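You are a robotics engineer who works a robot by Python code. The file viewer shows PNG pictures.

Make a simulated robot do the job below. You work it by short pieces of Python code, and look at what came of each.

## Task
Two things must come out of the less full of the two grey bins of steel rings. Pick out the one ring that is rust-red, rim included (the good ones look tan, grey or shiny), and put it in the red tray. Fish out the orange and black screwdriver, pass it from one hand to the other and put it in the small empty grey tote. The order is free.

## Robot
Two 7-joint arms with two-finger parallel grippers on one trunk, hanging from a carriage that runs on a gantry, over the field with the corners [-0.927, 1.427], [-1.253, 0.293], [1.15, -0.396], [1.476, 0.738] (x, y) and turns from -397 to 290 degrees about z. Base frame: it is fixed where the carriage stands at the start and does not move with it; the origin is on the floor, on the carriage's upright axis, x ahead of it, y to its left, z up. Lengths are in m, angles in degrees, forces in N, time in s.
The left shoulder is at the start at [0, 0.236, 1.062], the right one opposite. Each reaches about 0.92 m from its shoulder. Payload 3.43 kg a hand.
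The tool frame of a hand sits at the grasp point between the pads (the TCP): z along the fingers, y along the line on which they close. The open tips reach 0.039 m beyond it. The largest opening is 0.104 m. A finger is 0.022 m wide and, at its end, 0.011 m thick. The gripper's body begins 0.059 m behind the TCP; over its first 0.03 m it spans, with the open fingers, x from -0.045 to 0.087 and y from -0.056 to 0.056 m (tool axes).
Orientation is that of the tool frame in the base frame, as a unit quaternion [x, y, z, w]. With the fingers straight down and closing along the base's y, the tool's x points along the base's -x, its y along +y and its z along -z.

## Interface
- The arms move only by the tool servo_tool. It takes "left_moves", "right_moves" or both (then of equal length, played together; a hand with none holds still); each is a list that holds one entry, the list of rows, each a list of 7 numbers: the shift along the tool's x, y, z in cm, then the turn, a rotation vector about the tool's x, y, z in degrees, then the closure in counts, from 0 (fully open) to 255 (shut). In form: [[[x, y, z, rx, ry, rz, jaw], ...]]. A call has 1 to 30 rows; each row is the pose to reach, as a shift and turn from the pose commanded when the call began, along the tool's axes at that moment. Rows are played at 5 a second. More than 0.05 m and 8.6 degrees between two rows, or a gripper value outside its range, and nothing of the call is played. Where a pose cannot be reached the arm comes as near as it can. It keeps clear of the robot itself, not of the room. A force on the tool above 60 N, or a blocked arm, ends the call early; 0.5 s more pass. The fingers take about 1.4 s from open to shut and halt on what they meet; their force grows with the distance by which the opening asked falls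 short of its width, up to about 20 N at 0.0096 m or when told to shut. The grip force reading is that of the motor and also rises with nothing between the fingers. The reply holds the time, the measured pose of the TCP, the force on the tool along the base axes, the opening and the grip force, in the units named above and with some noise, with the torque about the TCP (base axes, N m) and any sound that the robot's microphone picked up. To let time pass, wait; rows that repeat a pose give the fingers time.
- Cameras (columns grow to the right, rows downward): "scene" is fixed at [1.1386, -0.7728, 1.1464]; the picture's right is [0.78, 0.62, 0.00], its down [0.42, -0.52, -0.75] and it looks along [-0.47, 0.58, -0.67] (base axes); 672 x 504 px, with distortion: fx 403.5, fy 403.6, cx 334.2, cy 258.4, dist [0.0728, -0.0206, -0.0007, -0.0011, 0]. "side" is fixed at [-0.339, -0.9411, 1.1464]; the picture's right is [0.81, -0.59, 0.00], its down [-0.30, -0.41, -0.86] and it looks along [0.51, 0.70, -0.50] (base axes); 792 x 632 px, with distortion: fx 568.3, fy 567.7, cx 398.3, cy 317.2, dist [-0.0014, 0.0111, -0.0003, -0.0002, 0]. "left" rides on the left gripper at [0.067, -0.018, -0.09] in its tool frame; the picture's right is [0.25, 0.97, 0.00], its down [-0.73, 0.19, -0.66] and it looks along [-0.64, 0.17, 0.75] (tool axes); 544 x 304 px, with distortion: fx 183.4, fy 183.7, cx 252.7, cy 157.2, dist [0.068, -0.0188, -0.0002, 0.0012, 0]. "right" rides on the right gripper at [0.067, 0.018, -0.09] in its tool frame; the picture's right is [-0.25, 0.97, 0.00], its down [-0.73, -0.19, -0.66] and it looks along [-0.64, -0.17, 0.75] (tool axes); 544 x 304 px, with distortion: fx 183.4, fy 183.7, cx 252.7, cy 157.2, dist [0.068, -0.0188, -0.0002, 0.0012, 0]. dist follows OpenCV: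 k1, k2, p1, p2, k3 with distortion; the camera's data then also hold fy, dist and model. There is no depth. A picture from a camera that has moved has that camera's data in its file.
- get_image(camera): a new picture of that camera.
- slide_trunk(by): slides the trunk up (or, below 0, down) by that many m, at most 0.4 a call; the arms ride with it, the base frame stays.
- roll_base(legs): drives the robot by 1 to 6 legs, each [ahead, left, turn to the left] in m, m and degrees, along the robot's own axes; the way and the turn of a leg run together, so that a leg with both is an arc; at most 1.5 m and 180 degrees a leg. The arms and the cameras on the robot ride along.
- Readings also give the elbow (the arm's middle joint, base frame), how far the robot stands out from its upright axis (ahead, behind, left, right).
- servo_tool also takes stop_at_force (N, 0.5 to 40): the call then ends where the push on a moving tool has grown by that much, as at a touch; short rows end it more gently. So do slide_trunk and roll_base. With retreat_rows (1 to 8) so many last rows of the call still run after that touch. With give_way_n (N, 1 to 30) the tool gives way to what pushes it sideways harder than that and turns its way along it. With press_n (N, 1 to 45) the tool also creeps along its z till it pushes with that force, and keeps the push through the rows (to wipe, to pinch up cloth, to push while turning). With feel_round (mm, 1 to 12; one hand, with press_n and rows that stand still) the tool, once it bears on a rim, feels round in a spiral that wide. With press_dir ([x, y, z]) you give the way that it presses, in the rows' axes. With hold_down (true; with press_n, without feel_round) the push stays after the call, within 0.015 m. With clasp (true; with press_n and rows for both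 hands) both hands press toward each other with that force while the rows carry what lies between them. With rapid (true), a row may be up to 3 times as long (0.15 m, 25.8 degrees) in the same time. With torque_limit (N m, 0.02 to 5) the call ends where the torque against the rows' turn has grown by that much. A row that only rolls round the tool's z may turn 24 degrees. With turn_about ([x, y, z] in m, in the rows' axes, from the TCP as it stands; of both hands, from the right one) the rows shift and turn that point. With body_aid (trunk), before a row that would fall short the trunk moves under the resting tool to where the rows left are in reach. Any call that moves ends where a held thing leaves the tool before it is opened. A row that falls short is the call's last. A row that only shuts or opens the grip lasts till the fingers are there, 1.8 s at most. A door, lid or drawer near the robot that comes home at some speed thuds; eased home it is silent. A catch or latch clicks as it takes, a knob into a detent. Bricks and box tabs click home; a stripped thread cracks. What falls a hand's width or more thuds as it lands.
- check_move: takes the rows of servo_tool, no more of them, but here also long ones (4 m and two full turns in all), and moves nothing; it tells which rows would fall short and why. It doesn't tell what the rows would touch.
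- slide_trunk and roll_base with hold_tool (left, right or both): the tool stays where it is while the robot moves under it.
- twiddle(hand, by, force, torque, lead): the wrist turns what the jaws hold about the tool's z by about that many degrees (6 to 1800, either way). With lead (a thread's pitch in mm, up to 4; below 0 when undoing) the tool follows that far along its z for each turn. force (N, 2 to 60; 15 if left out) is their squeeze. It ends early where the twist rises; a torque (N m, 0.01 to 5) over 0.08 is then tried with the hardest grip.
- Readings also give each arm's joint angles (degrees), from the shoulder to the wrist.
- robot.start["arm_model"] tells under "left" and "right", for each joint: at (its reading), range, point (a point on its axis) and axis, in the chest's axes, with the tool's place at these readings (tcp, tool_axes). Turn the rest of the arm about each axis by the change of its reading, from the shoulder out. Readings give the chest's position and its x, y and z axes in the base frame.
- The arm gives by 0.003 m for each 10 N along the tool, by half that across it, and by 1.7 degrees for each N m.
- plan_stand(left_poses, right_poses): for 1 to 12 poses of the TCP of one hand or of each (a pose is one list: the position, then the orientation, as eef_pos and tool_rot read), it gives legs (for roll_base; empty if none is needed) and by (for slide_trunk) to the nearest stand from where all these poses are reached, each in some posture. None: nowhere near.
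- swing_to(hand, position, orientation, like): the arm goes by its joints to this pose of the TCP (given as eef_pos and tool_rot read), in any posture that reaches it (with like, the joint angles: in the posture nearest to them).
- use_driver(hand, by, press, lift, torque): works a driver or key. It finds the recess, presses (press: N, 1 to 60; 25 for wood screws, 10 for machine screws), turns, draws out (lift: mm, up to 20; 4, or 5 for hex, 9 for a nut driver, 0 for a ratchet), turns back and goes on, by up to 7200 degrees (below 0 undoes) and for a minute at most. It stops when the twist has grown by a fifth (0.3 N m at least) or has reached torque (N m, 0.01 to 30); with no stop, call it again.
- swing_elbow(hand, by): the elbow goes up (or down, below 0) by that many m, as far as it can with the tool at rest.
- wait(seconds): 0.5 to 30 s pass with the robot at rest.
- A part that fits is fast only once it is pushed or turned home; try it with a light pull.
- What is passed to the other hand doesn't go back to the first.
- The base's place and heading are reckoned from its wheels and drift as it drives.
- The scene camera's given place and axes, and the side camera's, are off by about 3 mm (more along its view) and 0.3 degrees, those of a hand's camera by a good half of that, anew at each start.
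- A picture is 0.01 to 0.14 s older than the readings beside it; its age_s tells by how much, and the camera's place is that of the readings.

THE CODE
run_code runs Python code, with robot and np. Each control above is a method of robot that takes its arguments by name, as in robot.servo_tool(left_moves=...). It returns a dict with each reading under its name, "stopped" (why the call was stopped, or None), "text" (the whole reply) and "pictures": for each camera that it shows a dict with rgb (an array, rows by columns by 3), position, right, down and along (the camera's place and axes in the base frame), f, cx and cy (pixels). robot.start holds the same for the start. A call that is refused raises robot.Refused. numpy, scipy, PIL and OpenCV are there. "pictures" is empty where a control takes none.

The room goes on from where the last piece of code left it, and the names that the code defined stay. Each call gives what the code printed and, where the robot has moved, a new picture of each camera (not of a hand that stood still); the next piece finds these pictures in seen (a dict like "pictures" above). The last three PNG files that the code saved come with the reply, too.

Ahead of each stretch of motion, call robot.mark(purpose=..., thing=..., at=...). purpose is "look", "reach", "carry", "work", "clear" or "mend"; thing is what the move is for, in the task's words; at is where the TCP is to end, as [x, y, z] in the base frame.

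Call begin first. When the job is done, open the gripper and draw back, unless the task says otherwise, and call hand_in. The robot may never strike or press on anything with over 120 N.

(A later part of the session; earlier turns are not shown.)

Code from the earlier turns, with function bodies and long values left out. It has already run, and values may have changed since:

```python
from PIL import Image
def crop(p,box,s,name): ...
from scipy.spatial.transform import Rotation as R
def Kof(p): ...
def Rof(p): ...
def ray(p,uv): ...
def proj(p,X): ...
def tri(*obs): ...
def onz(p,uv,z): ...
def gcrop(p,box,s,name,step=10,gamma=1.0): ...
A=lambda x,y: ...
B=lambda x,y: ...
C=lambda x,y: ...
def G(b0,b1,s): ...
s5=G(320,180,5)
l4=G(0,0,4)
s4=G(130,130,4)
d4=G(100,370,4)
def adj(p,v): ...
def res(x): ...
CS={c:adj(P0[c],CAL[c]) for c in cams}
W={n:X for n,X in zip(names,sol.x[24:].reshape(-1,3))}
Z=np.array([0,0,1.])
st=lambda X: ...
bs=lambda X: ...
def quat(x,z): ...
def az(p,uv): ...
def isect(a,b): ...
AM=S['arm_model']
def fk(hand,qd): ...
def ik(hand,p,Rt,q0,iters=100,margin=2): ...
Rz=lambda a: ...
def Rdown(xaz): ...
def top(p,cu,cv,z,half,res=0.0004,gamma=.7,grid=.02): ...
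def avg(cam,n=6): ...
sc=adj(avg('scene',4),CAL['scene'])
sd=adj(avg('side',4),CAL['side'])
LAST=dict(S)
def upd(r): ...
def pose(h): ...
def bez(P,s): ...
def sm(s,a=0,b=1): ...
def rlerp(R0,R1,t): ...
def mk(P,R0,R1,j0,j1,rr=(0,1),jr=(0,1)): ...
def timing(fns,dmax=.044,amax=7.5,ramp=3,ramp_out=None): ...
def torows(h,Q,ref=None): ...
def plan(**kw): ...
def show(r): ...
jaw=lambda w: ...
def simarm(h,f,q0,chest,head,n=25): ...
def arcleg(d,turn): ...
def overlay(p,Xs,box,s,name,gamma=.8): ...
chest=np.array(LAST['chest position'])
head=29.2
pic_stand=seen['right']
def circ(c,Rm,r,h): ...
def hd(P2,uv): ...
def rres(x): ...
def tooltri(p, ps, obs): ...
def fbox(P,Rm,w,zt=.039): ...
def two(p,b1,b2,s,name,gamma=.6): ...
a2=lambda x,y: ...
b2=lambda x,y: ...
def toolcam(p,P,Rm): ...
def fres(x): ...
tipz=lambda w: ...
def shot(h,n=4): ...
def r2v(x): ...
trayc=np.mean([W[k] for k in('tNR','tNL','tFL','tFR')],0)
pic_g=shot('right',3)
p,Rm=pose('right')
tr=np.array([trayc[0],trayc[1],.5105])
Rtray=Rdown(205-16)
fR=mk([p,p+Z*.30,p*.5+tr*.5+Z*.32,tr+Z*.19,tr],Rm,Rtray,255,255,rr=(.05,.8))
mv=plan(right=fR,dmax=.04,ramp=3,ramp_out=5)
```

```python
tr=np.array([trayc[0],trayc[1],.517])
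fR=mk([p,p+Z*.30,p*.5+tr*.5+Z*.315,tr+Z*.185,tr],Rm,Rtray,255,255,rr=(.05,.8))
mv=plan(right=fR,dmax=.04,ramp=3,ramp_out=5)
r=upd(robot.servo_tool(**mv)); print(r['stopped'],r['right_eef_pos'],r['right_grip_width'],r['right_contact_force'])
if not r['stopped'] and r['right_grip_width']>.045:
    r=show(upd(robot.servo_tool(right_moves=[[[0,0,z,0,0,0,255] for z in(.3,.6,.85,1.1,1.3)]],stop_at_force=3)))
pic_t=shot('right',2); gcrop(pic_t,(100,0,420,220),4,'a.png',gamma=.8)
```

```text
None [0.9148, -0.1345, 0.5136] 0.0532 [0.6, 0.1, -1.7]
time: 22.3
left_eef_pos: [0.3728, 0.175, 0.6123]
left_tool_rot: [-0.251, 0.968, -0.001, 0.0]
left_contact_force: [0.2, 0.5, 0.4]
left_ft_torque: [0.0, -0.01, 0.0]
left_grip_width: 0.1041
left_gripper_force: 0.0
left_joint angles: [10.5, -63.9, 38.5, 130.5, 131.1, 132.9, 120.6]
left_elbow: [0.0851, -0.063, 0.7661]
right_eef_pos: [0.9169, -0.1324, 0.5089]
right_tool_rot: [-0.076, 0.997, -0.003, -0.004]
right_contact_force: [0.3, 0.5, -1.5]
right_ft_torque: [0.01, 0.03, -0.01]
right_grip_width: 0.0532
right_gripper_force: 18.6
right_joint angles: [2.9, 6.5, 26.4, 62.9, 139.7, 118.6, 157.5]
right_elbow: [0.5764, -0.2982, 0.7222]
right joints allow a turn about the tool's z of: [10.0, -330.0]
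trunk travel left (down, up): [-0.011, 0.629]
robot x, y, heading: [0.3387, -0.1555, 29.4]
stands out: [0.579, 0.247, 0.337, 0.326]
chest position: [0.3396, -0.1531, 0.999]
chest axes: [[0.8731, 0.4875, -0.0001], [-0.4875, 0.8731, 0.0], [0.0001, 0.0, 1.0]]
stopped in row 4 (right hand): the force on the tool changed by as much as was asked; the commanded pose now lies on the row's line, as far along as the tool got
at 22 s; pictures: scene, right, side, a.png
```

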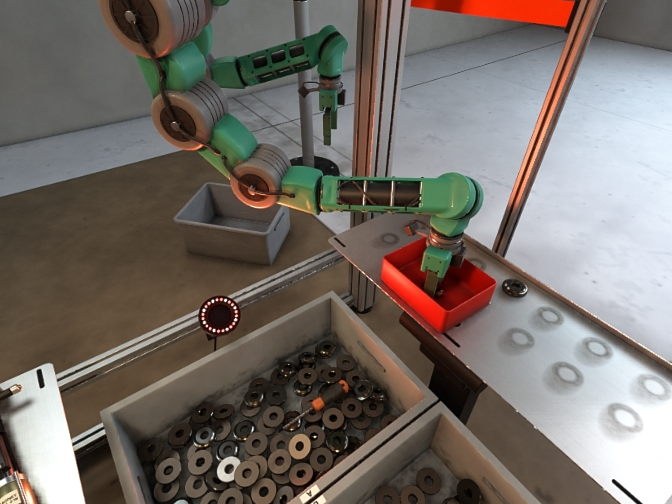

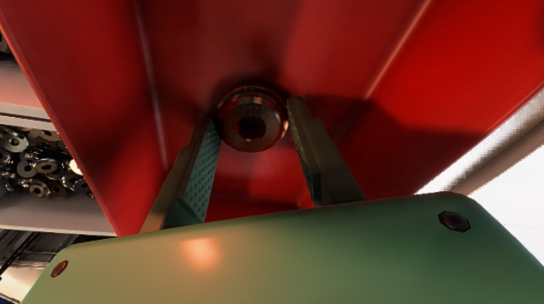

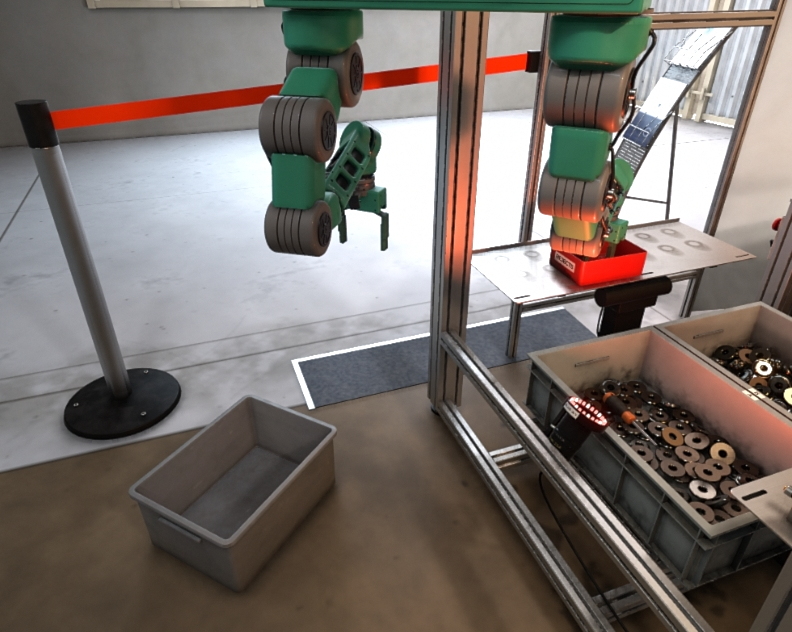

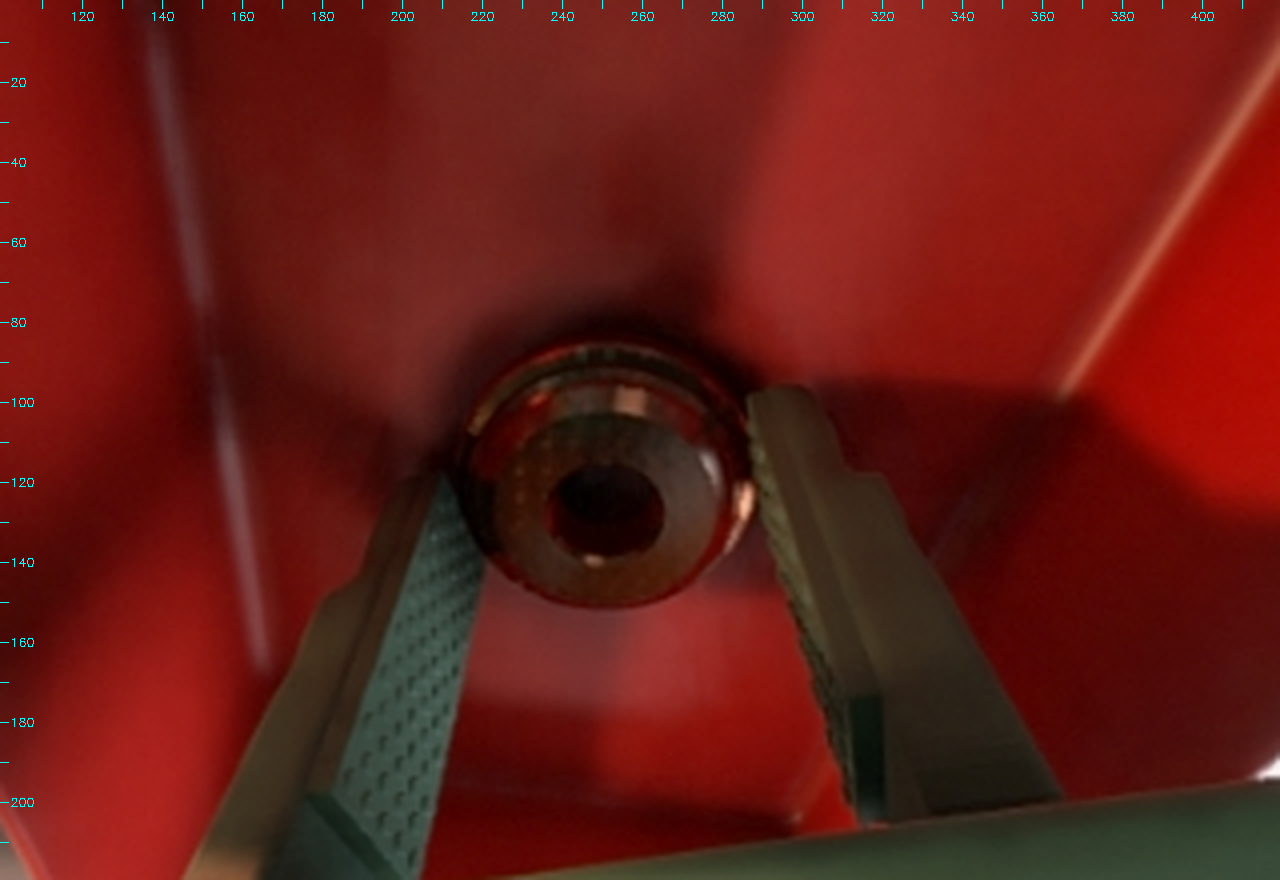

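```python
p,Rm=pose('right')
sdg=bs([.8648,-.148,.1995]); Rsd=Rdown(270-16)
top_=bs([.912,.10,.612]); Rtop=Rdown(212-16)
f1=mk([p,p+Z*.07,top_],Rm,Rtop,jaw(.066),jaw(.066),rr=(.5,1))
ss=timing([f1],dmax=.04,ramp=2,ramp_out=1.5)
Q=[(p,Rm,jaw(.066)),(p+Z*.001,Rm,jaw(.066)),(p+Z*.002,Rm,jaw(.066))]+[f1(s) for s in ss]
robot.mark(purpose="clear",thing="rust-red ring, left in the red tray",at=[float(x) for x in top_])
r=upd(robot.servo_tool(right_moves=[torows('right',Q)])); print(r['stopped'],r['right_eef_pos'],r['right_grip_width'],r['right_contact_force'])
p,Rm=pose('right')
pre=sdg+Z*.095
fR=mk([p,bs([.895,-.02,.645]),bs([.868,-.148,.56]),pre],Rm,Rsd,jaw(.066),jaw(.056),rr=(0,.8),jr=(.2,.8))
for o in simarm('right',fR,LAST['right_joint angles'],np.array(LAST['chest position']),head,10): print(o[0].round(0),round(o[1],4),np.array(o[2][1:]).round(3).tolist())
mv=plan(right=fR,dmax=.044,ramp=2.5,ramp_out=4); print(len(mv['right_moves'][0]))
ck=robot.check_move(right_moves=[mv['right_moves'][0]+torows('right',[(sdg+Z*.015,Rsd,120)])])['text']; print(ck)
if not r['stopped'] and r['right_grip_width']>.06 and 'every row' in ck:
    robot.mark(purpose="reach",thing="orange and black screwdriver",at=[float(x) for x in sdg+Z*.016])
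    r=show(upd(robot.servo_tool(**mv)))
    pic_s=shot('right',5)
    gcrop(pic_s,(130,0,400,200),5,'a.png',gamma=.6)
    Image.fromarray(top(pic_s,.8648,-.148,.1995,.11,res=.00025,gamma=.6)).save('b.png')
```

```text
None [0.9034, -0.1568, 0.6106] 0.0665 [-1.1, -0.3, 0.8]
[  5.  -3.  41.  71. 126. 140. 134.] 0.0 [[0.63, -0.14, 0.735], [0.911, 0.097, 0.825], [0.912, 0.098, 0.611]]
[  8. -10.  46.  75. 123. 144. 125.] 0.0 [[0.613, -0.162, 0.731], [0.905, 0.057, 0.832], [0.906, 0.059, 0.618]]
[ 12. -18.  50.  79. 123. 144. 113.] 0.0 [[0.594, -0.182, 0.728], [0.899, 0.018, 0.83], [0.899, 0.02, 0.615]]
[ 16. -24.  51.  83. 125. 141. 101.] 0.0 [[0.573, -0.199, 0.725], [0.892, -0.019, 0.817], [0.893, -0.018, 0.603]]
[ 20. -29.  51.  85. 129. 136.  89.] 0.0 [[0.551, -0.213, 0.721], [0.886, -0.054, 0.795], [0.886, -0.053, 0.58]]
[ 24. -32.  48.  87. 134. 128.  78.] 0.0 [[0.53, -0.222, 0.717], [0.88, -0.085, 0.761], [0.88, -0.084, 0.547]]
[ 27. -33.  44.  86. 140. 119.  72.] 0.0 [[0.514, -0.226, 0.712], [0.875, -0.11, 0.717], [0.875, -0.11, 0.502]]
[ 30. -32.  38.  83. 146. 108.  71.] 0.0 [[0.507, -0.227, 0.705], [0.87, -0.13, 0.66], [0.87, -0.13, 0.445]]
[ 32. -27.  31.  75. 151.  95.  74.] 0.0 [[0.512, -0.225, 0.696], [0.867, -0.143, 0.591], [0.867, -0.143, 0.376]]
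[ 33. -18.  22.  63. 157.  80.  80.] 0.0 [[0.538, -0.219, 0.687], [0.865, -0.148, 0.509], [0.865, -0.148, 0.294]]
16
every row is in reach
time: 28.5
left_eef_pos: [0.373, 0.175, 0.6123]
left_tool_rot: [-0.251, 0.968, -0.001, 0.0]
left_contact_force: [0.6, -0.3, -0.1]
left_ft_torque: [-0.04, 0.01, 0.04]
left_grip_width: 0.1041
left_gripper_force: 0.0
left_joint angles: [10.5, -63.9, 38.4, 130.5, 131.1, 132.9, 120.6]
left_elbow: [0.0851, -0.063, 0.7661]
right_eef_pos: [0.7904, -0.3794, 0.294]
right_tool_rot: [-0.601, 0.799, 0.0, -0.002]
right_contact_force: [-1.2, 1.2, 0.1]
right_ft_torque: [-0.02, -0.01, -0.01]
right_grip_width: 0.0561
right_gripper_force: 0.1
right_joint angles: [32.6, -16.8, 20.7, 64.2, 156.8, 80.8, 79.6]
right_elbow: [0.4568, -0.3585, 0.6841]
right joints allow a turn about the tool's z of: [90.0, -250.0]
trunk travel left (down, up): [-0.011, 0.629]
robot x, y, heading: [0.3387, -0.1555, 29.4]
stands out: [0.347, 0.246, 0.337, 0.479]
chest position: [0.3397, -0.153, 0.999]
chest axes: [[0.8731, 0.4875, 0.0], [-0.4875, 0.8731, 0.0], [0.0, 0.0, 1.0]]
at 29 s; pictures: scene, right, side, a.png, b.png
```

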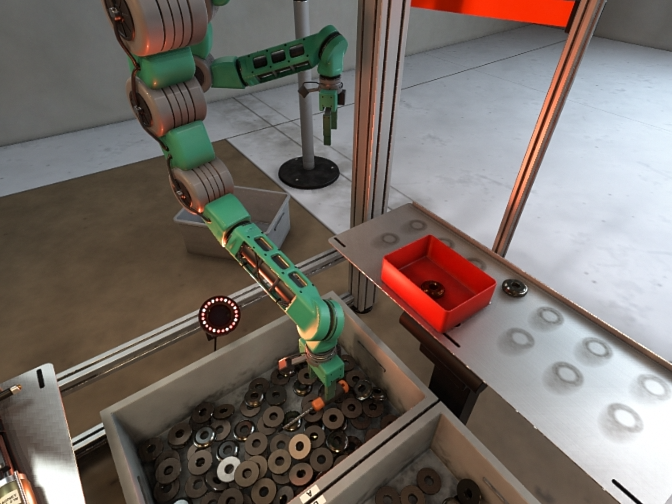

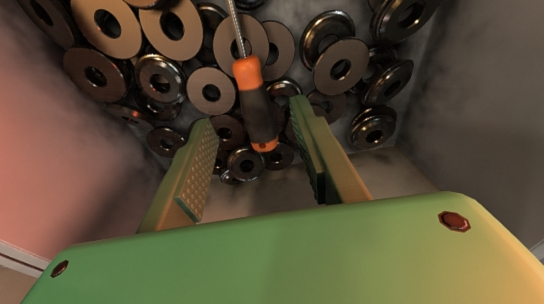

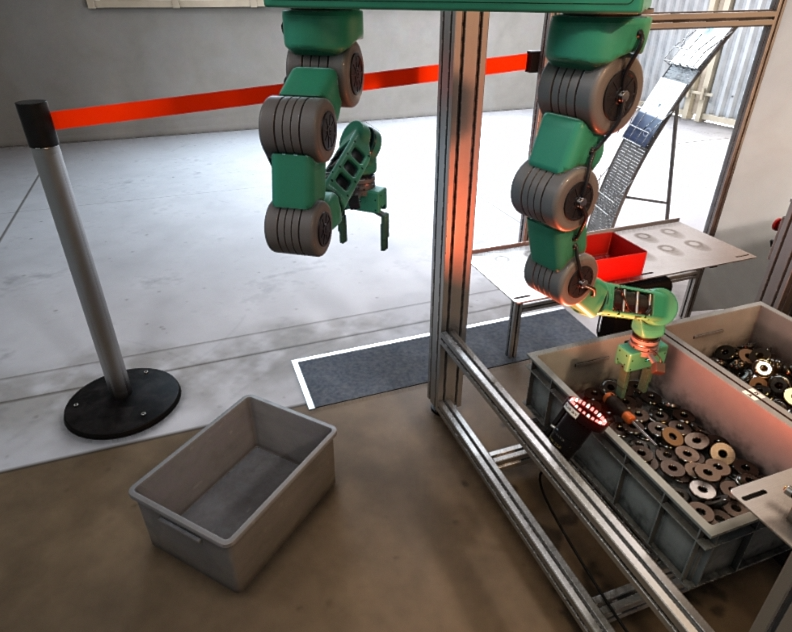

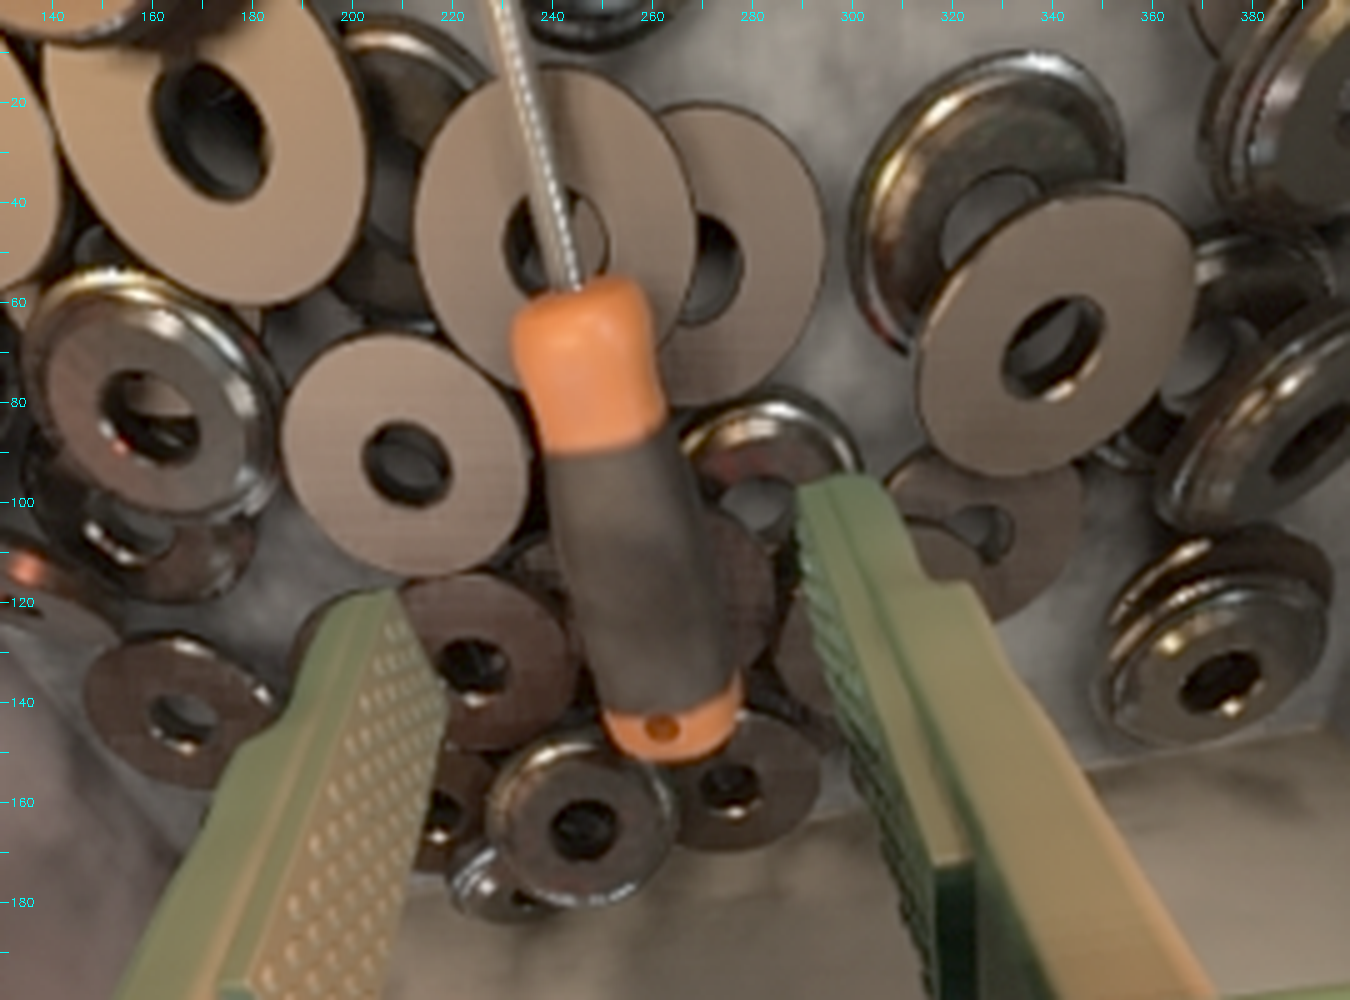

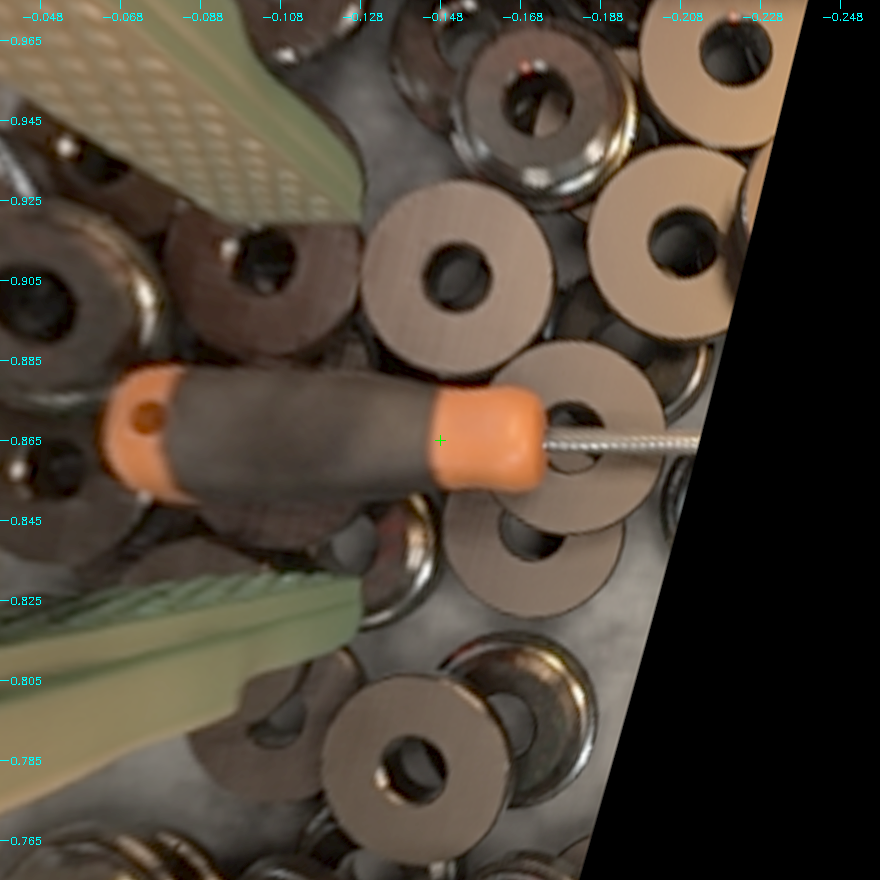

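```python
p,Rm=pose('right')
goal=bs([.8655,-.153,.2145]); Rsd=Rdown(269-16)
mv=plan(right=mk([p,goal],Rm,Rsd,jaw(.056),jaw(.044),jr=(0,.4)),dmax=.022,ramp=2,ramp_out=4)
ck=robot.check_move(**mv)['text']; print(ck)
robot.mark(purpose="reach",thing="orange and black screwdriver",at=[float(x) for x in goal])
r=upd(robot.servo_tool(**mv)); print(r['stopped'],r['right_eef_pos'],goal,r['right_grip_width'],r['right_contact_force'])
if not r['stopped'] and np.linalg.norm(r['right_contact_force'])<5 and np.linalg.norm(np.array(r['right_eef_pos'])-goal)<.004:
    r=show(upd(robot.servo_tool(right_moves=[[[0,0,0,0,0,0,205],[0,0,0,0,0,0,255]]])))
pic_s2=shot('right',4)
gcrop(pic_s2,(130,0,400,220),4,'a.png',gamma=.6)
gcrop(avg('side',3),(590,365,680,455),10,'b.png',gamma=.55)
```

```text
every row is in reach
None [0.7907, -0.3862, 0.2138] [ 0.7898 -0.3856  0.2145] 0.0441 [0.4, 1.1, 0.3]
time: 31.4
left_eef_pos: [0.373, 0.1751, 0.6124]
left_tool_rot: [-0.251, 0.968, -0.001, 0.0]
left_contact_force: [-0.8, -0.3, -0.2]
left_mean force: [-0.11, -0.1, -0.16]
left_ft_torque: [0.02, -0.03, 0.02]
left_grip_width: 0.1041
left_gripper_force: 0.1
left_joint angles: [10.5, -63.9, 38.5, 130.5, 131.1, 132.9, 120.6]
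left_elbow: [0.0851, -0.063, 0.7661]
right_eef_pos: [0.7904, -0.3861, 0.2136]
right_tool_rot: [-0.599, 0.801, 0.002, 0.001]
right_contact_force: [0.0, -0.2, 0.2]
right_mean force: [-0.06, -0.13, 0.05]
right_ft_torque: [0.02, 0.02, -0.02]
right_grip_width: 0.029
right_gripper_force: 19.6
right_joint angles: [33.9, -2.0, 9.7, 46.3, 163.2, 63.3, 84.5]
right_elbow: [0.5086, -0.3637, 0.6814]
right joints allow a turn about the tool's z of: [80.0, -260.0]
trunk travel left (down, up): [-0.011, 0.629]
robot x, y, heading: [0.3387, -0.1555, 29.4]
stands out: [0.343, 0.247, 0.337, 0.486]
chest position: [0.3397, -0.153, 0.999]
chest axes: [[0.8731, 0.4875, 0.0], [-0.4875, 0.8731, 0.0], [0.0, 0.0, 1.0]]
at 31 s; pictures: scene, right, side, a.png, b.png
```

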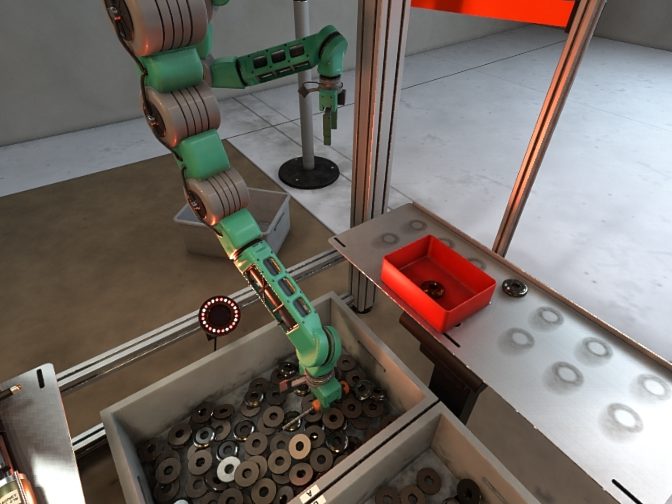

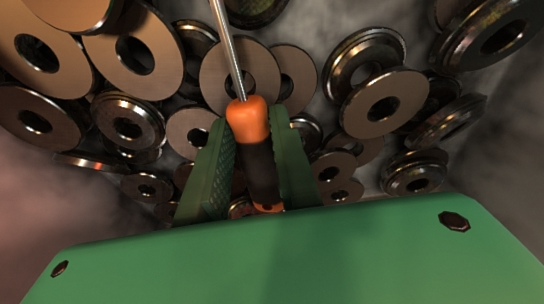

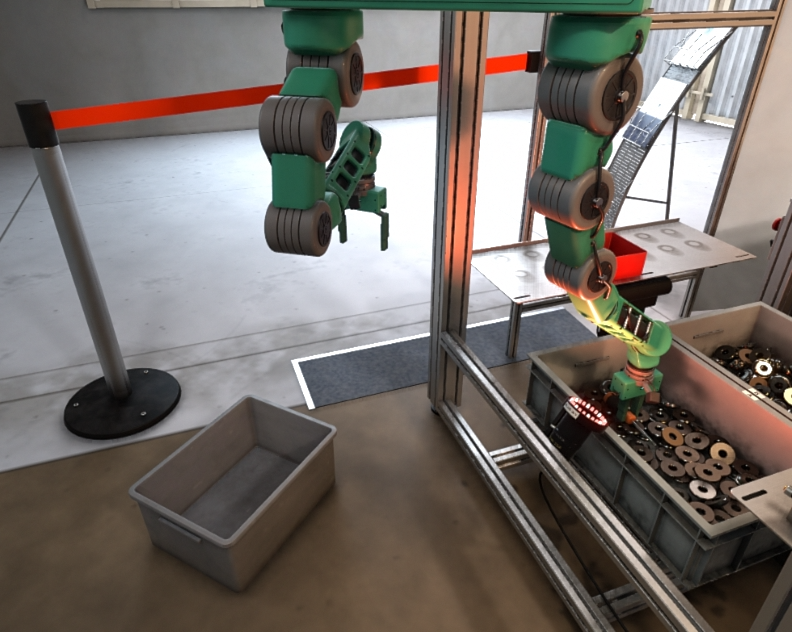

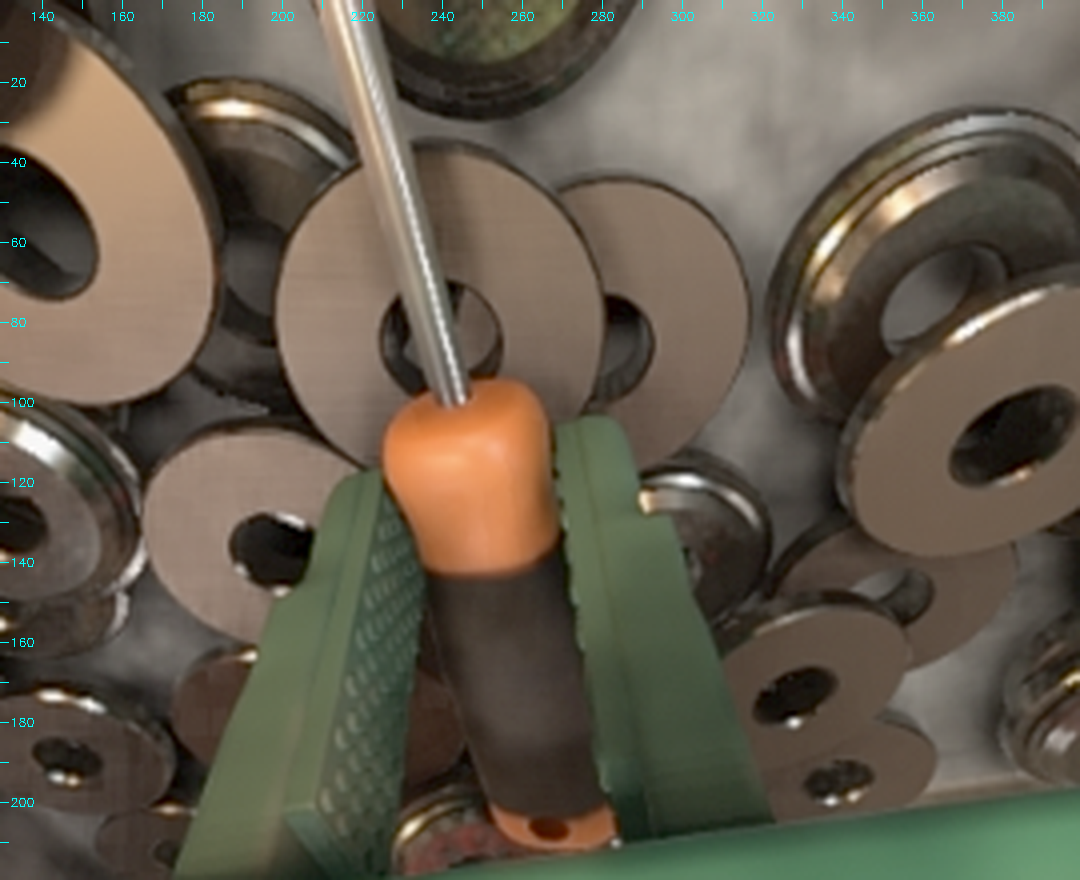

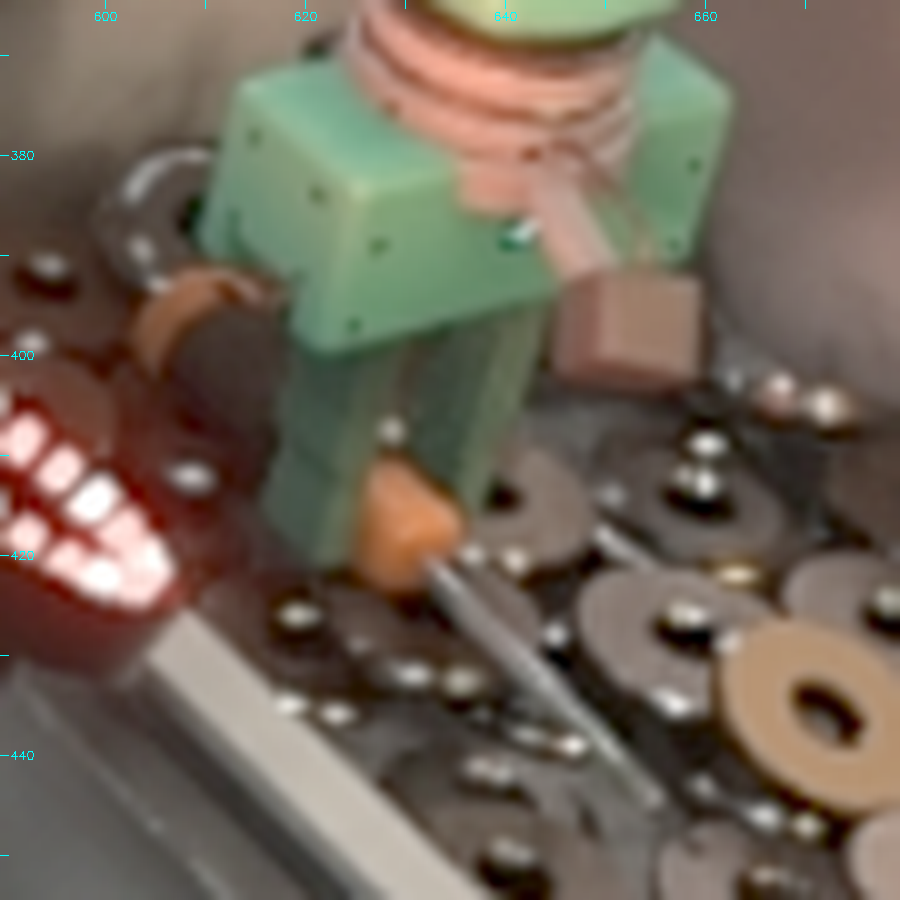

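```python
Tc=np.mean([W[k] for k in('T1','T2','T3','T4')],0); Ta=(W['T2']-W['T1']+W['T3']-W['T4']); Ta[2]=0; Ta/=np.linalg.norm(Ta); Tb=np.cross(Z,Ta)
tt=lambda X:np.array([(X-Tc)@Ta,(X-Tc)@Tb,X[2]]).round(4)
print('tote',Tc,np.degrees(np.arctan2(Ta[1],Ta[0])),[tt(W[k]) for k in('T1','T2','T3','T4')])
print('outer bottom corners',tt(onz(sd,d4(555,890),0)),tt(onz(sd,d4(942,455),0)),tt(onz(sd,d4(212,698),0)),'inner floor corner',tt(onz(sd,d4(628,303),.005)),tt(onz(sc,s4(345,343),.005)))
hd2=29.2; car=bs([.047,-.059,0]); ch2=car+Z*.988
rb=lambda x,c=car:c+Rz(hd2)@np.array(x,float)
Rx=lambda a:R.from_euler('x',a,degrees=True).as_matrix(); Ry=lambda a:R.from_euler('y',a,degrees=True).as_matrix()
# screwdriver in the right hand
p,Rm=pose('right')
gL_in_R=Rm.T@(bs([.8665,-.104,.2005])-p); ax_in_R=Rm.T@(bs([.863,-.277,.193])-bs([.8665,-.104,.2005])); print(gL_in_R,ax_in_R)
Gh=rb([.29,.09,.51])
RLh=Rdown(hd2+15)
RRh=Rdown(hd2+195)@Rx(-103)
print('right z',Rz(hd2).T@RRh[:,2])
def dip(Rr): a=Rr@ax_in_R; return np.degrees(np.arcsin(-a[2]/np.linalg.norm(a)))
RRh=R.from_rotvec(np.cross(Z,RRh[:,0])*np.radians(10-dip(RRh))).as_matrix()@RRh; print('dip',dip(RRh))
pRh=Gh-RRh@gL_in_R
lift=bs([.73,-.13,.545]); Rlift=Rdown(hd2+210)
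f1=mk([p,p+Z*.2,lift+bs([.06,-.01,-.04]),lift],Rm,Rlift,255,255,rr=(.25,1))
o1=simarm('right',f1,LAST['right_joint angles'],np.array(LAST['chest position']),head,7)
for o in o1: print(o[0].round(0),round(o[1],4),np.array(o[2][1:]).round(3).tolist())
sh=car-np.r_[LAST['chest position'][:2],0]
f2=mk([lift+sh,pRh],Rlift,RRh,255,255)
print('right to handover')
for o in simarm('right',f2,o1[-1][0],ch2,hd2,9): print(o[0].round(0),round(o[1],4),np.array(o[2][1:]).round(3).tolist())
pl,Rl=pose('left'); preL=Gh+Z*.10
f3=lambda s:(bez([pl+sh,preL],s),Rdown(hd2+180-165*s),0)
print('left to handover')
o3=simarm('left',f3,LAST['left_joint angles'],ch2,hd2,7)
for o in o3: print(o[0].round(0),round(o[1],4),np.array(o[2][1:]).round(3).tolist())
```

```text
tote [-0.0596  0.0705  0.1806] 25.060683443004617 [array([-0.1913,  0.1402,  0.1813]), array([0.1904, 0.1397, 0.1806]), array([ 0.1922, -0.1397,  0.1792]), array([-0.1913, -0.1402,  0.1811])]
outer bottom corners [-0.1818 -0.1293  0.    ] [ 0.178  -0.1387  0.    ] [-0.1853  0.1333  0.    ] inner floor corner [0.1857 0.1355 0.005 ] [-0.1874  0.1385  0.005 ]
[-0.0492  0.      0.0133] [0.173  0.0022 0.0068]
right z [-0.2522  0.9412  0.225 ]
dip 9.992881085281917
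[ 34.   9. -13.  59. 162.  65.  85.] 0.0032 [[0.585, -0.21, 0.675], [0.867, -0.152, 0.429], [0.866, -0.153, 0.215]]
[ 34.  -6.  -7.  85. 155.  85.  77.] 0.0 [[0.522, -0.223, 0.672], [0.861, -0.153, 0.519], [0.86, -0.152, 0.305]]
[ 33. -15.  -3. 100. 149. 100.  73.] 0.0 [[0.484, -0.231, 0.677], [0.845, -0.15, 0.594], [0.844, -0.15, 0.38]]
[ 31. -22.   1. 112. 144. 111.  73.] 0.0 [[0.456, -0.24, 0.684], [0.821, -0.146, 0.654], [0.821, -0.145, 0.439]]
[ 28. -28.   3. 122. 140. 119.  75.] 0.0 [[0.43, -0.252, 0.694], [0.792, -0.141, 0.7], [0.792, -0.14, 0.486]]
[ 25. -34.   5. 130. 136. 125.  80.] 0.0 [[0.408, -0.268, 0.706], [0.761, -0.135, 0.735], [0.761, -0.135, 0.52]]
[ 20. -39.   5. 136. 135. 127.  84.] 0.0 [[0.388, -0.288, 0.719], [0.73, -0.13, 0.76], [0.73, -0.13, 0.545]]
right to handover
[ 20. -40.   6. 137. 133. 130.  83.] 0.0 [[0.068, -0.293, 0.708], [0.408, -0.136, 0.76], [0.408, -0.136, 0.545]]
[ 12. -39.   5. 136. 135. 132.  91.] 0.0 [[0.081, -0.314, 0.707], [0.394, -0.106, 0.753], [0.379, -0.098, 0.539]]
[  9. -36.   6. 132. 141. 140.  91.] 0.0 [[0.099, -0.309, 0.698], [0.403, -0.088, 0.739], [0.35, -0.061, 0.533]]
[ 10. -31.   5. 125. 152. 146.  90.] 0.0 [[0.116, -0.295, 0.688], [0.424, -0.076, 0.708], [0.321, -0.024, 0.527]]
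[ 11. -14. -18. 126. 162. 155.  86.] 0.0119 [[0.138, -0.278, 0.674], [0.449, -0.063, 0.66], [0.297, 0.008, 0.526]]
[ 11.  -7. -24. 117. 162. 162.  76.] 0.073 [[0.155, -0.266, 0.67], [0.462, -0.055, 0.605], [0.286, 0.012, 0.502]]
[ 10.  -3. -24. 103. 162. 162.  68.] 0.1573 [[0.176, -0.252, 0.665], [0.468, -0.045, 0.542], [0.279, 0.01, 0.457]]
[  5.  50. -24.   4. 162. 162.  27.] 0.1733 [[0.389, -0.078, 0.755], [0.508, 0.022, 0.41], [0.297, 0.046, 0.441]]
[  1.  51. -24.   4. 162. 162.  27.] 0.2062 [[0.38, -0.062, 0.759], [0.496, 0.051, 0.417], [0.284, 0.059, 0.445]]
left to handover
[ 10. -64.  39. 132. 129. 136. 119.] 0.0 [[-0.222, -0.04, 0.755], [-0.012, 0.266, 0.827], [-0.011, 0.266, 0.612]]
[  1. -64.  44. 127. 129. 136. 100.] 0.0 [[-0.234, -0.012, 0.752], [0.022, 0.256, 0.826], [0.022, 0.256, 0.612]]
[ -7. -63.  50. 121. 128. 137.  80.] 0.0 [[-0.235, 0.016, 0.75], [0.055, 0.247, 0.826], [0.055, 0.247, 0.612]]
[-13. -63.  56. 114. 128. 137.  59.] 0.0 [[-0.226, 0.041, 0.748], [0.088, 0.238, 0.826], [0.088, 0.238, 0.611]]
[-18. -61.  62. 106. 128. 137.  37.] 0.0 [[-0.21, 0.062, 0.749], [0.121, 0.229, 0.825], [0.121, 0.229, 0.611]]
[-23. -59.  68.  97. 129. 136.  14.] 0.0 [[-0.189, 0.079, 0.751], [0.154, 0.22, 0.825], [0.154, 0.219, 0.61]]
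[-27. -55.  74.  88. 129. 135.  -9.] 0.0 [[-0.165, 0.092, 0.754], [0.188, 0.21, 0.824], [0.188, 0.21, 0.61]]
at 31 s; pictures: none, as the robot has not moved
```

```python
from scipy.optimize import minimize
axR=ax_in_R/np.linalg.norm(ax_in_R)
def left_from_right(pR,RR,psi,sgn,pitch=10,depth=.018):
    a=RR@axR; zr=RR[:,2]-a*(a@RR[:,2]); zr/=np.linalg.norm(zr)
    n=R.from_rotvec(a*np.radians(psi)).apply(zr)
    z=n*np.cos(np.radians(pitch))+a*np.sin(np.radians(pitch))
    x=sgn*(a-z*(a@z)); x/=np.linalg.norm(x)
    RL=np.stack([x,np.cross(z,x),z],1); g=pR+RR@gL_in_R
    return g-z*depth,RL
qRl=o1[-1][0]; qLp=np.array(LAST['left_joint angles'])
rgL=np.array(AM['left']['range']); 
def search(sgn,psi,mg=8):
    def cons(x):
        pR_,RR_,_,_=fk('right',x[:7]); pL_,RL_,_,_=fk('left',x[7:])
        pt,Rt=left_from_right(pR_,RR_,psi,sgn)
        return np.r_[(pL_-pt)*100,R.from_matrix(RL_@Rt.T).as_rotvec()*30]
    w=np.array([1,1,1,1,.5,.5,.3]*2)
    best=[]
    rng=np.random.default_rng(0)
    for t in range(8):
        x0=np.r_[[-30,-30,50,90,140,120,60],[-30,-30,50,90,140,130,-20 if sgn<0 else 140]]+rng.normal(size=14)*np.array([10,10,10,10,15,15,60]*2)
        bn=[(lo+mg,hi-mg) for lo,hi in rgL]*2; bn[5]=(20,164-mg); bn[12]=(20,164-mg)
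        x0=np.clip(x0,[b[0] for b in bn],[b[1] for b in bn])
        o=minimize(lambda x:(((x-np.r_[qRl,qLp])*w)**2).sum()/1000,x0,constraints={'type':'eq','fun':cons},bounds=bn,method='SLSQP',options=dict(maxiter=150))
        if np.abs(cons(o.x)).max()<.02: best.append((o.fun,o.x))
    best.sort(key=lambda b:b[0]); return best[0] if best else None
import time; t0=time.time(); SOL={}
for sgn in(-1,1):
    for psi in(90,-90):
        b=search(sgn,psi); SOL[sgn,psi]=b
        if b is None: print(sgn,psi,None); continue
        x=b[1]; pR_,RR_,PR_,_=fk('right',x[:7]); pL_,RL_,PL_,_=fk('left',x[7:])
        print(sgn,psi,round(b[0],1),x[:7].round(),x[7:].round(),'\n   p',pR_.round(2),'zR',RR_[:,2].round(2),'xR',RR_[:,0].round(2),'zL',RL_[:,2].round(2),'xL',RL_[:,0].round(2),round(time.time()-t0))
```

```text
-1 90 6.8 [ -4. -23.  16. 133. 156. 156.  84.] [-46. -58.  36. 129. 156.  52.  56.] 
   p [ 0.28 -0.09 -0.29] zR [-0.    0.62 -0.79] xR [-0.57 -0.65 -0.51] zL [ 0.7  -0.56 -0.44] xL [0.71 0.53 0.46] 10
-1 -90 6.9 [-47. -36.  14. 139. 156.  62.  60.] [  1. -44.  50. 120. 156. 156.  95.] 
   p [ 0.3   0.06 -0.25] zR [ 0.68  0.59 -0.43] xR [ 0.73 -0.62  0.31] zL [ 0.04 -0.61 -0.79] xL [-0.76  0.5  -0.42] 25
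1 90 6.0 [-29. -17.  31. 139. 156. 156. 148.] [ -8. -37.  53. 136. 156. 156. 155.] 
   p [ 0.21  0.03 -0.13] zR [ 0.05  0.73 -0.68] xR [-0.88 -0.28 -0.37] zL [ 0.29 -0.66 -0.69] xL [-0.95 -0.13 -0.27] 32
1 -90 7.7 [-22. -16.  31. 139. 156. 156.  -7.] [-18. -44.  53. 139. 156. 156. -22.] 
   p [ 0.25  0.   -0.12] zR [ 0.15  0.72 -0.68] xR [ 0.99 -0.14  0.08] zL [ 0.13 -0.69 -0.71] xL [0.99 0.   0.17] 43
at 31 s; pictures: none, as the robot has not moved
```

```python
WL=.2145
def wristpath(P,R0,R1,j0,j1,rr=(0,1),pr=(0,1),jr=(0,1)):
    def f(s):
        Rm=rlerp(R0,R1,sm(s,*rr)); return bez(P,s)+Rm[:,2]*WL,Rm,j0+(j1-j0)*sm(s,*jr)
    return f
def postdist(X):
    s=st(X); return np.hypot(max(.505-s[0],0,s[0]-.59),max(.21-s[1],0,s[1]-.295))
tipR=gL_in_R+ax_in_R; endR=gL_in_R-axR*.04
def handpts(p,Rm): return [p+Rm@np.array(x) for x in [tipR,endR,[.09,0,-.09],[0,.06,-.06],[0,-.06,-.06],[0,0,.03]]]
p,Rm=pose('right')
lift=bs([.73,-.12,.55]); Rlift=Rdown(hd2+250)
f1=mk([p,p+Z*.2,lift+bs([.06,-.015,-.04]),lift],Rm,Rlift,255,255,rr=(.25,1))
o1=simarm('right',f1,LAST['right_joint angles'],np.array(LAST['chest position']),head,7)
print(o1[-1][0].round())
azR=32
RRh=Rdown(hd2+azR-90)@Rx(-95)
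RRh=R.from_rotvec(np.cross(Z,RRh[:,0])*np.radians(10-dip(RRh))).as_matrix()@RRh
if RRh[:,2]@Rz(hd2+azR)[:,0]<0:
    RRh=Rdown(hd2+azR-90)@Rx(95); RRh=R.from_rotvec(np.cross(Z,RRh[:,0])*np.radians(10-dip(RRh))).as_matrix()@RRh
print('zR',Rz(hd2).T@RRh[:,2],'xR',Rz(hd2).T@RRh[:,0],dip(RRh))
Gh=rb([.29,.15,.555]); pRh=Gh-RRh@gL_in_R; wRh=pRh-RRh[:,2]*WL; print('wrist',Rz(hd2).T@(wRh-car))
w0=lift+sh+Z*WL
f2=wristpath([w0,rb([.2,-.08,.72]),wRh],Rlift,RRh,255,255,rr=(.1,1))
ss=np.linspace(0,1,11)
for s,o in zip(ss,simarm('right',f2,o1[-1][0],ch2,hd2,11)):
    P_,R_,_=f2(s); print(o[0].round(0),round(o[1],4),(Rz(hd2).T@(P_-car)).round(3),'post',round(min(postdist(x) for x in handpts(P_,R_)),3),'zmin',round(min(x[2] for x in handpts(P_,R_)),3))
print(len(timing([f2])))
RLh=Rdown(hd2+azR+90); preL=Gh+Z*.09
f3=mk([pl+sh,preL],Rl,RLh,0,jaw(.066))
o3=simarm('left',f3,LAST['left_joint angles'],ch2,hd2,5)
for o in o3: print(o[0].round(0),round(o[1],4))
# left into the tote
def totepose(z,a=.055,b=.01,tilt=8,yaw=8):
    Rt=Rdown(np.degrees(np.arctan2(Ta[1],Ta[0]))+yaw)@Ry(tilt)
    return np.r_[(Tc+a*Ta+b*Tb)[:2],z],Rt
pT,RT=totepose(.08); print('tool z in tote axes',RT[:,2]@Ta,RT[:,2]@Tb)
g0=Gh+Z*.018
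f4=mk([g0,g0-Z*.15,pT+Z*.3,pT],RLh,RT,255,255,rr=(.1,.7))
for o in simarm('left',f4,o3[-1][0],ch2,hd2,15): print(o[0].round(0),round(o[1],4),tt(bs(o[2][3])),tt(bs(o[2][2])))
```

```text
[ 18. -39.   7. 135. 134. 129.  46.]
zR [0.8524 0.5157 0.086 ] xR [ 0.5227 -0.8365 -0.1645] 9.992225673998348
wrist [ 0.1216 -0.0087  0.5274]
[ 18. -40.   8. 136. 132. 132.  44.] 0.0 [ 0.207 -0.303  0.55 ] post 0.288 zmin 0.52
[  7. -41.   5. 138. 135. 128.  58.] 0.0 [ 0.205 -0.26   0.54 ] post 0.28 zmin 0.51
[ -5. -41.   3. 138. 140. 119.  73.] 0.0 [ 0.214 -0.218  0.527] post 0.267 zmin 0.497
[-15. -39.  -0. 136. 147. 103.  89.] 0.0 [ 0.241 -0.173  0.515] post 0.236 zmin 0.482
[-25. -37.  -2. 134. 151.  84. 103.] 0.0 [ 0.278 -0.126  0.511] post 0.207 zmin 0.469
[-33. -34.  -4. 131. 150.  63. 116.] 0.0 [ 0.314 -0.077  0.519] post 0.192 zmin 0.471
[-40. -31.  -6. 126. 141.  45. 132.] 0.0 [ 0.34  -0.028  0.538] post 0.142 zmin 0.489
[-46. -28.  -8. 122. 119.  31. 157.] 0.0 [0.348 0.017 0.56 ] post 0.122 zmin 0.517
[-51. -24. -10. 120. 101.  28. 170.] 0.0251 [0.34  0.054 0.574] post 0.138 zmin 0.523
[-56. -22. -10. 119.  94.  31. 170.] 0.0598 [0.322 0.083 0.571] post 0.167 zmin 0.51
[-63. -19. -10. 116.  88.  39. 170.] 0.0826 [0.304 0.102 0.546] post 0.192 zmin 0.482
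19
[ 10. -64.  39. 132. 129. 136. 119.] 0.0
[  1. -61.  44. 126. 125. 141. 115.] 0.0
[ -6. -60.  53. 119. 122. 145.  99.] 0.0
[-12. -58.  61. 110. 120. 147.  83.] 0.0
[-16. -54.  67. 101. 118. 150.  77.] 0.0
tool z in tote axes 0.13781867790849958 0.019369152030840577
[-16. -47.  50. 103. 130. 135.  88.] 0.0 [0.2992 0.0061 0.573 ] [0.2991 0.0062 0.7875]
[-17. -45.  45. 102. 134. 128.  93.] 0.0 [0.2957 0.0061 0.5424] [0.2956 0.0062 0.7569]
[-17. -45.  41. 103. 138. 122.  95.] 0.0 [0.2857 0.0062 0.5142] [0.2854 0.0059 0.7287]
[-18. -47.  38. 103. 141. 115.  91.] 0.0 [0.2704 0.0065 0.4877] [0.2687 0.0036 0.7022]
[-20. -49.  36. 103. 143. 108.  81.] 0.0 [0.2508 0.0069 0.4621] [0.246  0.0004 0.6765]
[-23. -52.  34. 103. 146. 100.  68.] 0.0 [0.2281 0.0072 0.4366] [ 0.2181 -0.0023  0.6507]
[-26. -55.  31. 103. 149.  91.  55.] 0.0 [0.2031 0.0076 0.4104] [ 0.1869 -0.003   0.6241]
[-30. -57.  28. 102. 151.  82.  43.] 0.0 [0.1771 0.008  0.3828] [ 0.1551 -0.0015  0.5959]
[-34. -58.  25. 100. 154.  73.  34.] 0.0 [0.1511 0.0084 0.3528] [0.1247 0.0014 0.5655]
[-40. -57.  22.  96. 155.  66.  32.] 0.0 [0.1262 0.0089 0.3197] [0.0973 0.004  0.5322]
[-47. -54.  19.  91. 156.  59.  40.] 0.0 [0.1034 0.0092 0.2827] [0.074  0.0051 0.4951]
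[-56. -49.  15.  83. 156.  54.  53.] 0.0 [0.0838 0.0095 0.241 ] [0.0543 0.0054 0.4535]
[-66. -41.  11.  73. 156.  47.  66.] 0.0 [0.0685 0.0098 0.1939] [0.0391 0.0057 0.4063]
[-73. -30.   5.  59. 156.  39.  79.] 0.0 [0.0585 0.0099 0.1405] [0.0291 0.0059 0.3529]
[-76.  -6.  -7.  31. 149.  22.  98.] 0.0 [0.055 0.01  0.08 ] [0.0256 0.0059 0.2924]
at 31 s; pictures: none, as the robot has not moved
```

```python
def handover(gx,gy,gz,az,pit,dp,psi=90):
    RR_=Rdown(hd2+az-90)@Rx(90-pit)
    if RR_[:,2]@Rz(hd2+az)[:,0]<0: RR_=Rdown(hd2+az-90)@Rx(-(90-pit))
    RR_=R.from_rotvec(np.cross(Z,RR_[:,0])*np.radians(dp-dip(RR_))).as_matrix()@RR_
    pR_=rb([gx,gy,gz])-RR_@gL_in_R
    c=[left_from_right(pR_,RR_,s*psi,-1) for s in(1,-1)]
    pL_,RL_=min(c,key=lambda x:x[1][2,2])
    return pR_,RR_,pL_,RL_
Rlift=Rdown(hd2+255); f1=mk([p,p+Z*.2,lift+bs([.06,-.015,-.04]),lift],Rm,Rlift,255,255,rr=(.25,1))
o1=simarm('right',f1,LAST['right_joint angles'],np.array(LAST['chest position']),head,7)
def marg(os): 
    qs=np.array([o[0] for o in os]); return min(164-qs[:,4].max(),164-qs[:,5].max(),172-np.abs(qs[:,6]).max()), qs[:,5].min(), max(o[1] for o in os)
out=[]
for gx,gy in((.30,.10),(.33,.10),(.30,.15)):
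  for gz in(.58,.64):
    for az in(30,40):
      for pit in(10,20,28):
        pR_,RR_,pL_,RL_=handover(gx,gy,gz,az,pit,10)
        w1=pR_-RR_[:,2]*WL
        f2=wristpath([w0,(w0+w1)/2+[0,0,.0],w1],Rlift,RR_,255,255,rr=(.1,1))
        oR=simarm('right',f2,o1[-1][0],ch2,hd2,8)
        pre=pL_-RL_[:,2]*.06
        oL=simarm('left',mk([pl+sh,pre],Rl,RL_,0,0),LAST['left_joint angles'],ch2,hd2,5)
        oL2=simarm('left',mk([pre,pL_],RL_,RL_,0,0),oL[-1][0],ch2,hd2,2)
        pd=min(postdist(x) for s in np.linspace(0,1,12) for x in handpts(*f2(s)[:2]))
        mR,mL=marg(oR),marg(oL+oL2)
        if mR[2]<.002 and mL[2]<.002: print((gx,gy,gz,az,pit),np.round(mR[:2]),np.round(mL[:2]),round(pd,2),oR[-1][0].round(),oL2[-1][0].round())
```

```text
at 31 s; pictures: none, as the robot has not moved
```

```python
for args in[(.30,.10,.64,30,20,10),(.33,.10,.64,40,28,10),(.33,.05,.68,30,28,10)]:
    pR_,RR_,pL_,RL_=handover(*args); w1=pR_-RR_[:,2]*WL
    print(args,'zR',(Rz(hd2).T@RR_[:,2]).round(2),'zL',(Rz(hd2).T@RL_[:,2]).round(2),'xL',(Rz(hd2).T@RL_[:,0]).round(2))
    f2=wristpath([w0,w1],Rlift,RR_,255,255,rr=(.1,1))
    oR=simarm('right',f2,o1[-1][0],ch2,hd2,8); print('  R',oR[-1][0].round(),round(oR[-1][1],4),marg(oR))
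    pre=pL_-RL_[:,2]*.06
    oL=simarm('left',mk([pl+sh,pre],Rl,RL_,0,0),LAST['left_joint angles'],ch2,hd2,5); print('  L',oL[-1][0].round(),round(oL[-1][1],4))
# mirrored wrist side
for az in(70,90,105):
  for xs in(90,-90):
    RR_=Rdown(hd2+az+xs)@Rx(100)
    if RR_[:,2]@Rz(hd2+az)[:,0]<0: RR_=Rdown(hd2+az+xs)@Rx(-100)
    RR_=R.from_rotvec(np.cross(Z,RR_[:,0])*np.radians(10-dip(RR_))).as_matrix()@RR_
    pR_=rb([.30,.09,.52])-RR_@gL_in_R
    for q5,q6 in((110,-90),(-110,90)):
        b=min((ik('right',Rz(hd2).T@(pR_-ch2),Rz(hd2).T@RR_,[-25,-30,5,120,q5,q6,j7]) for j7 in(-120,0,120)),key=lambda x:x[1])
        print(az,xs,b[0].round(),round(b[1],4))
print(o1[-1][0].round())
```

```text
(0.3, 0.1, 0.64, 30, 20, 10) zR [ 0.79  0.51 -0.34] zL [-0.28 -0.18 -0.94] xL [-0.58  0.82  0.01]
  R [-51. -32.  -4. 133. 138.  37. 124.] 0.0 (np.float64(2.8760075426836806), np.float64(37.46589175558582), np.float64(4.891617777515566e-06))
  L [-13. -53.  93.  71. 124. 162.  74.] 0.0425
(0.33, 0.1, 0.64, 40, 28, 10) zR [ 0.63  0.62 -0.46] zL [-0.33 -0.32 -0.89] xL [-0.72  0.69  0.02]
  R [-43. -18. -13. 137. 162.  52.  88.] 0.0283 (np.float64(2.0), np.float64(51.713807160088585), np.float64(0.03336311324407675))
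  L [ -6. -41.  93.  56. 133. 162.  82.] 0.0429
(0.33, 0.05, 0.68, 30, 28, 10) zR [ 0.73  0.5  -0.46] zL [-0.38 -0.26 -0.89] xL [-0.59  0.81  0.02]
  R [-36. -28.  -8. 145. 162.  55.  88.] 0.0056 (np.float64(2.0), np.float64(54.922060931336304), np.float64(0.014053743752072127))
  L [-15. -32.  93.  49. 134. 162.  82.] 0.0664
70 90 [-35. -17. -12.  92. 146. -60. -42.] 0.0
70 90 [-35. -22.  -2.  87. -66.  60. 106.] 0.0
70 -90 [-21. -18.   7.  75. 140. -68. 170.] 0.0
70 -90 [-21. -13.  -3.  81. -77.  68. -47.] 0.0
90 90 [-21. -10. -10.  85. 135. -92. -13.] 0.0
90 90 [ -21.  -14.   -1.   80. -100.   92.  113.] 0.0
90 -90 [ -17.    5.  -13.   74.  135.  -93. -170.] 0.0001
90 -90 [ -17.    2.   -8.   71. -101.   93.  -46.] 0.0
105 90 [ -17.   -5.   -1.   72.  137. -115.    3.] 0.0
105 90 [ -17.   -4.   -2.   72. -119.  115.  106.] 0.0
105 -90 [ -17.   16.  -11.   59.  137. -111. -161.] 0.0
105 -90 [ -17.   13.   -5.   55. -116.  111.  -53.] 0.0
[ 18. -39.   7. 135. 134. 129.  41.]
at 31 s; pictures: none, as the robot has not moved
```

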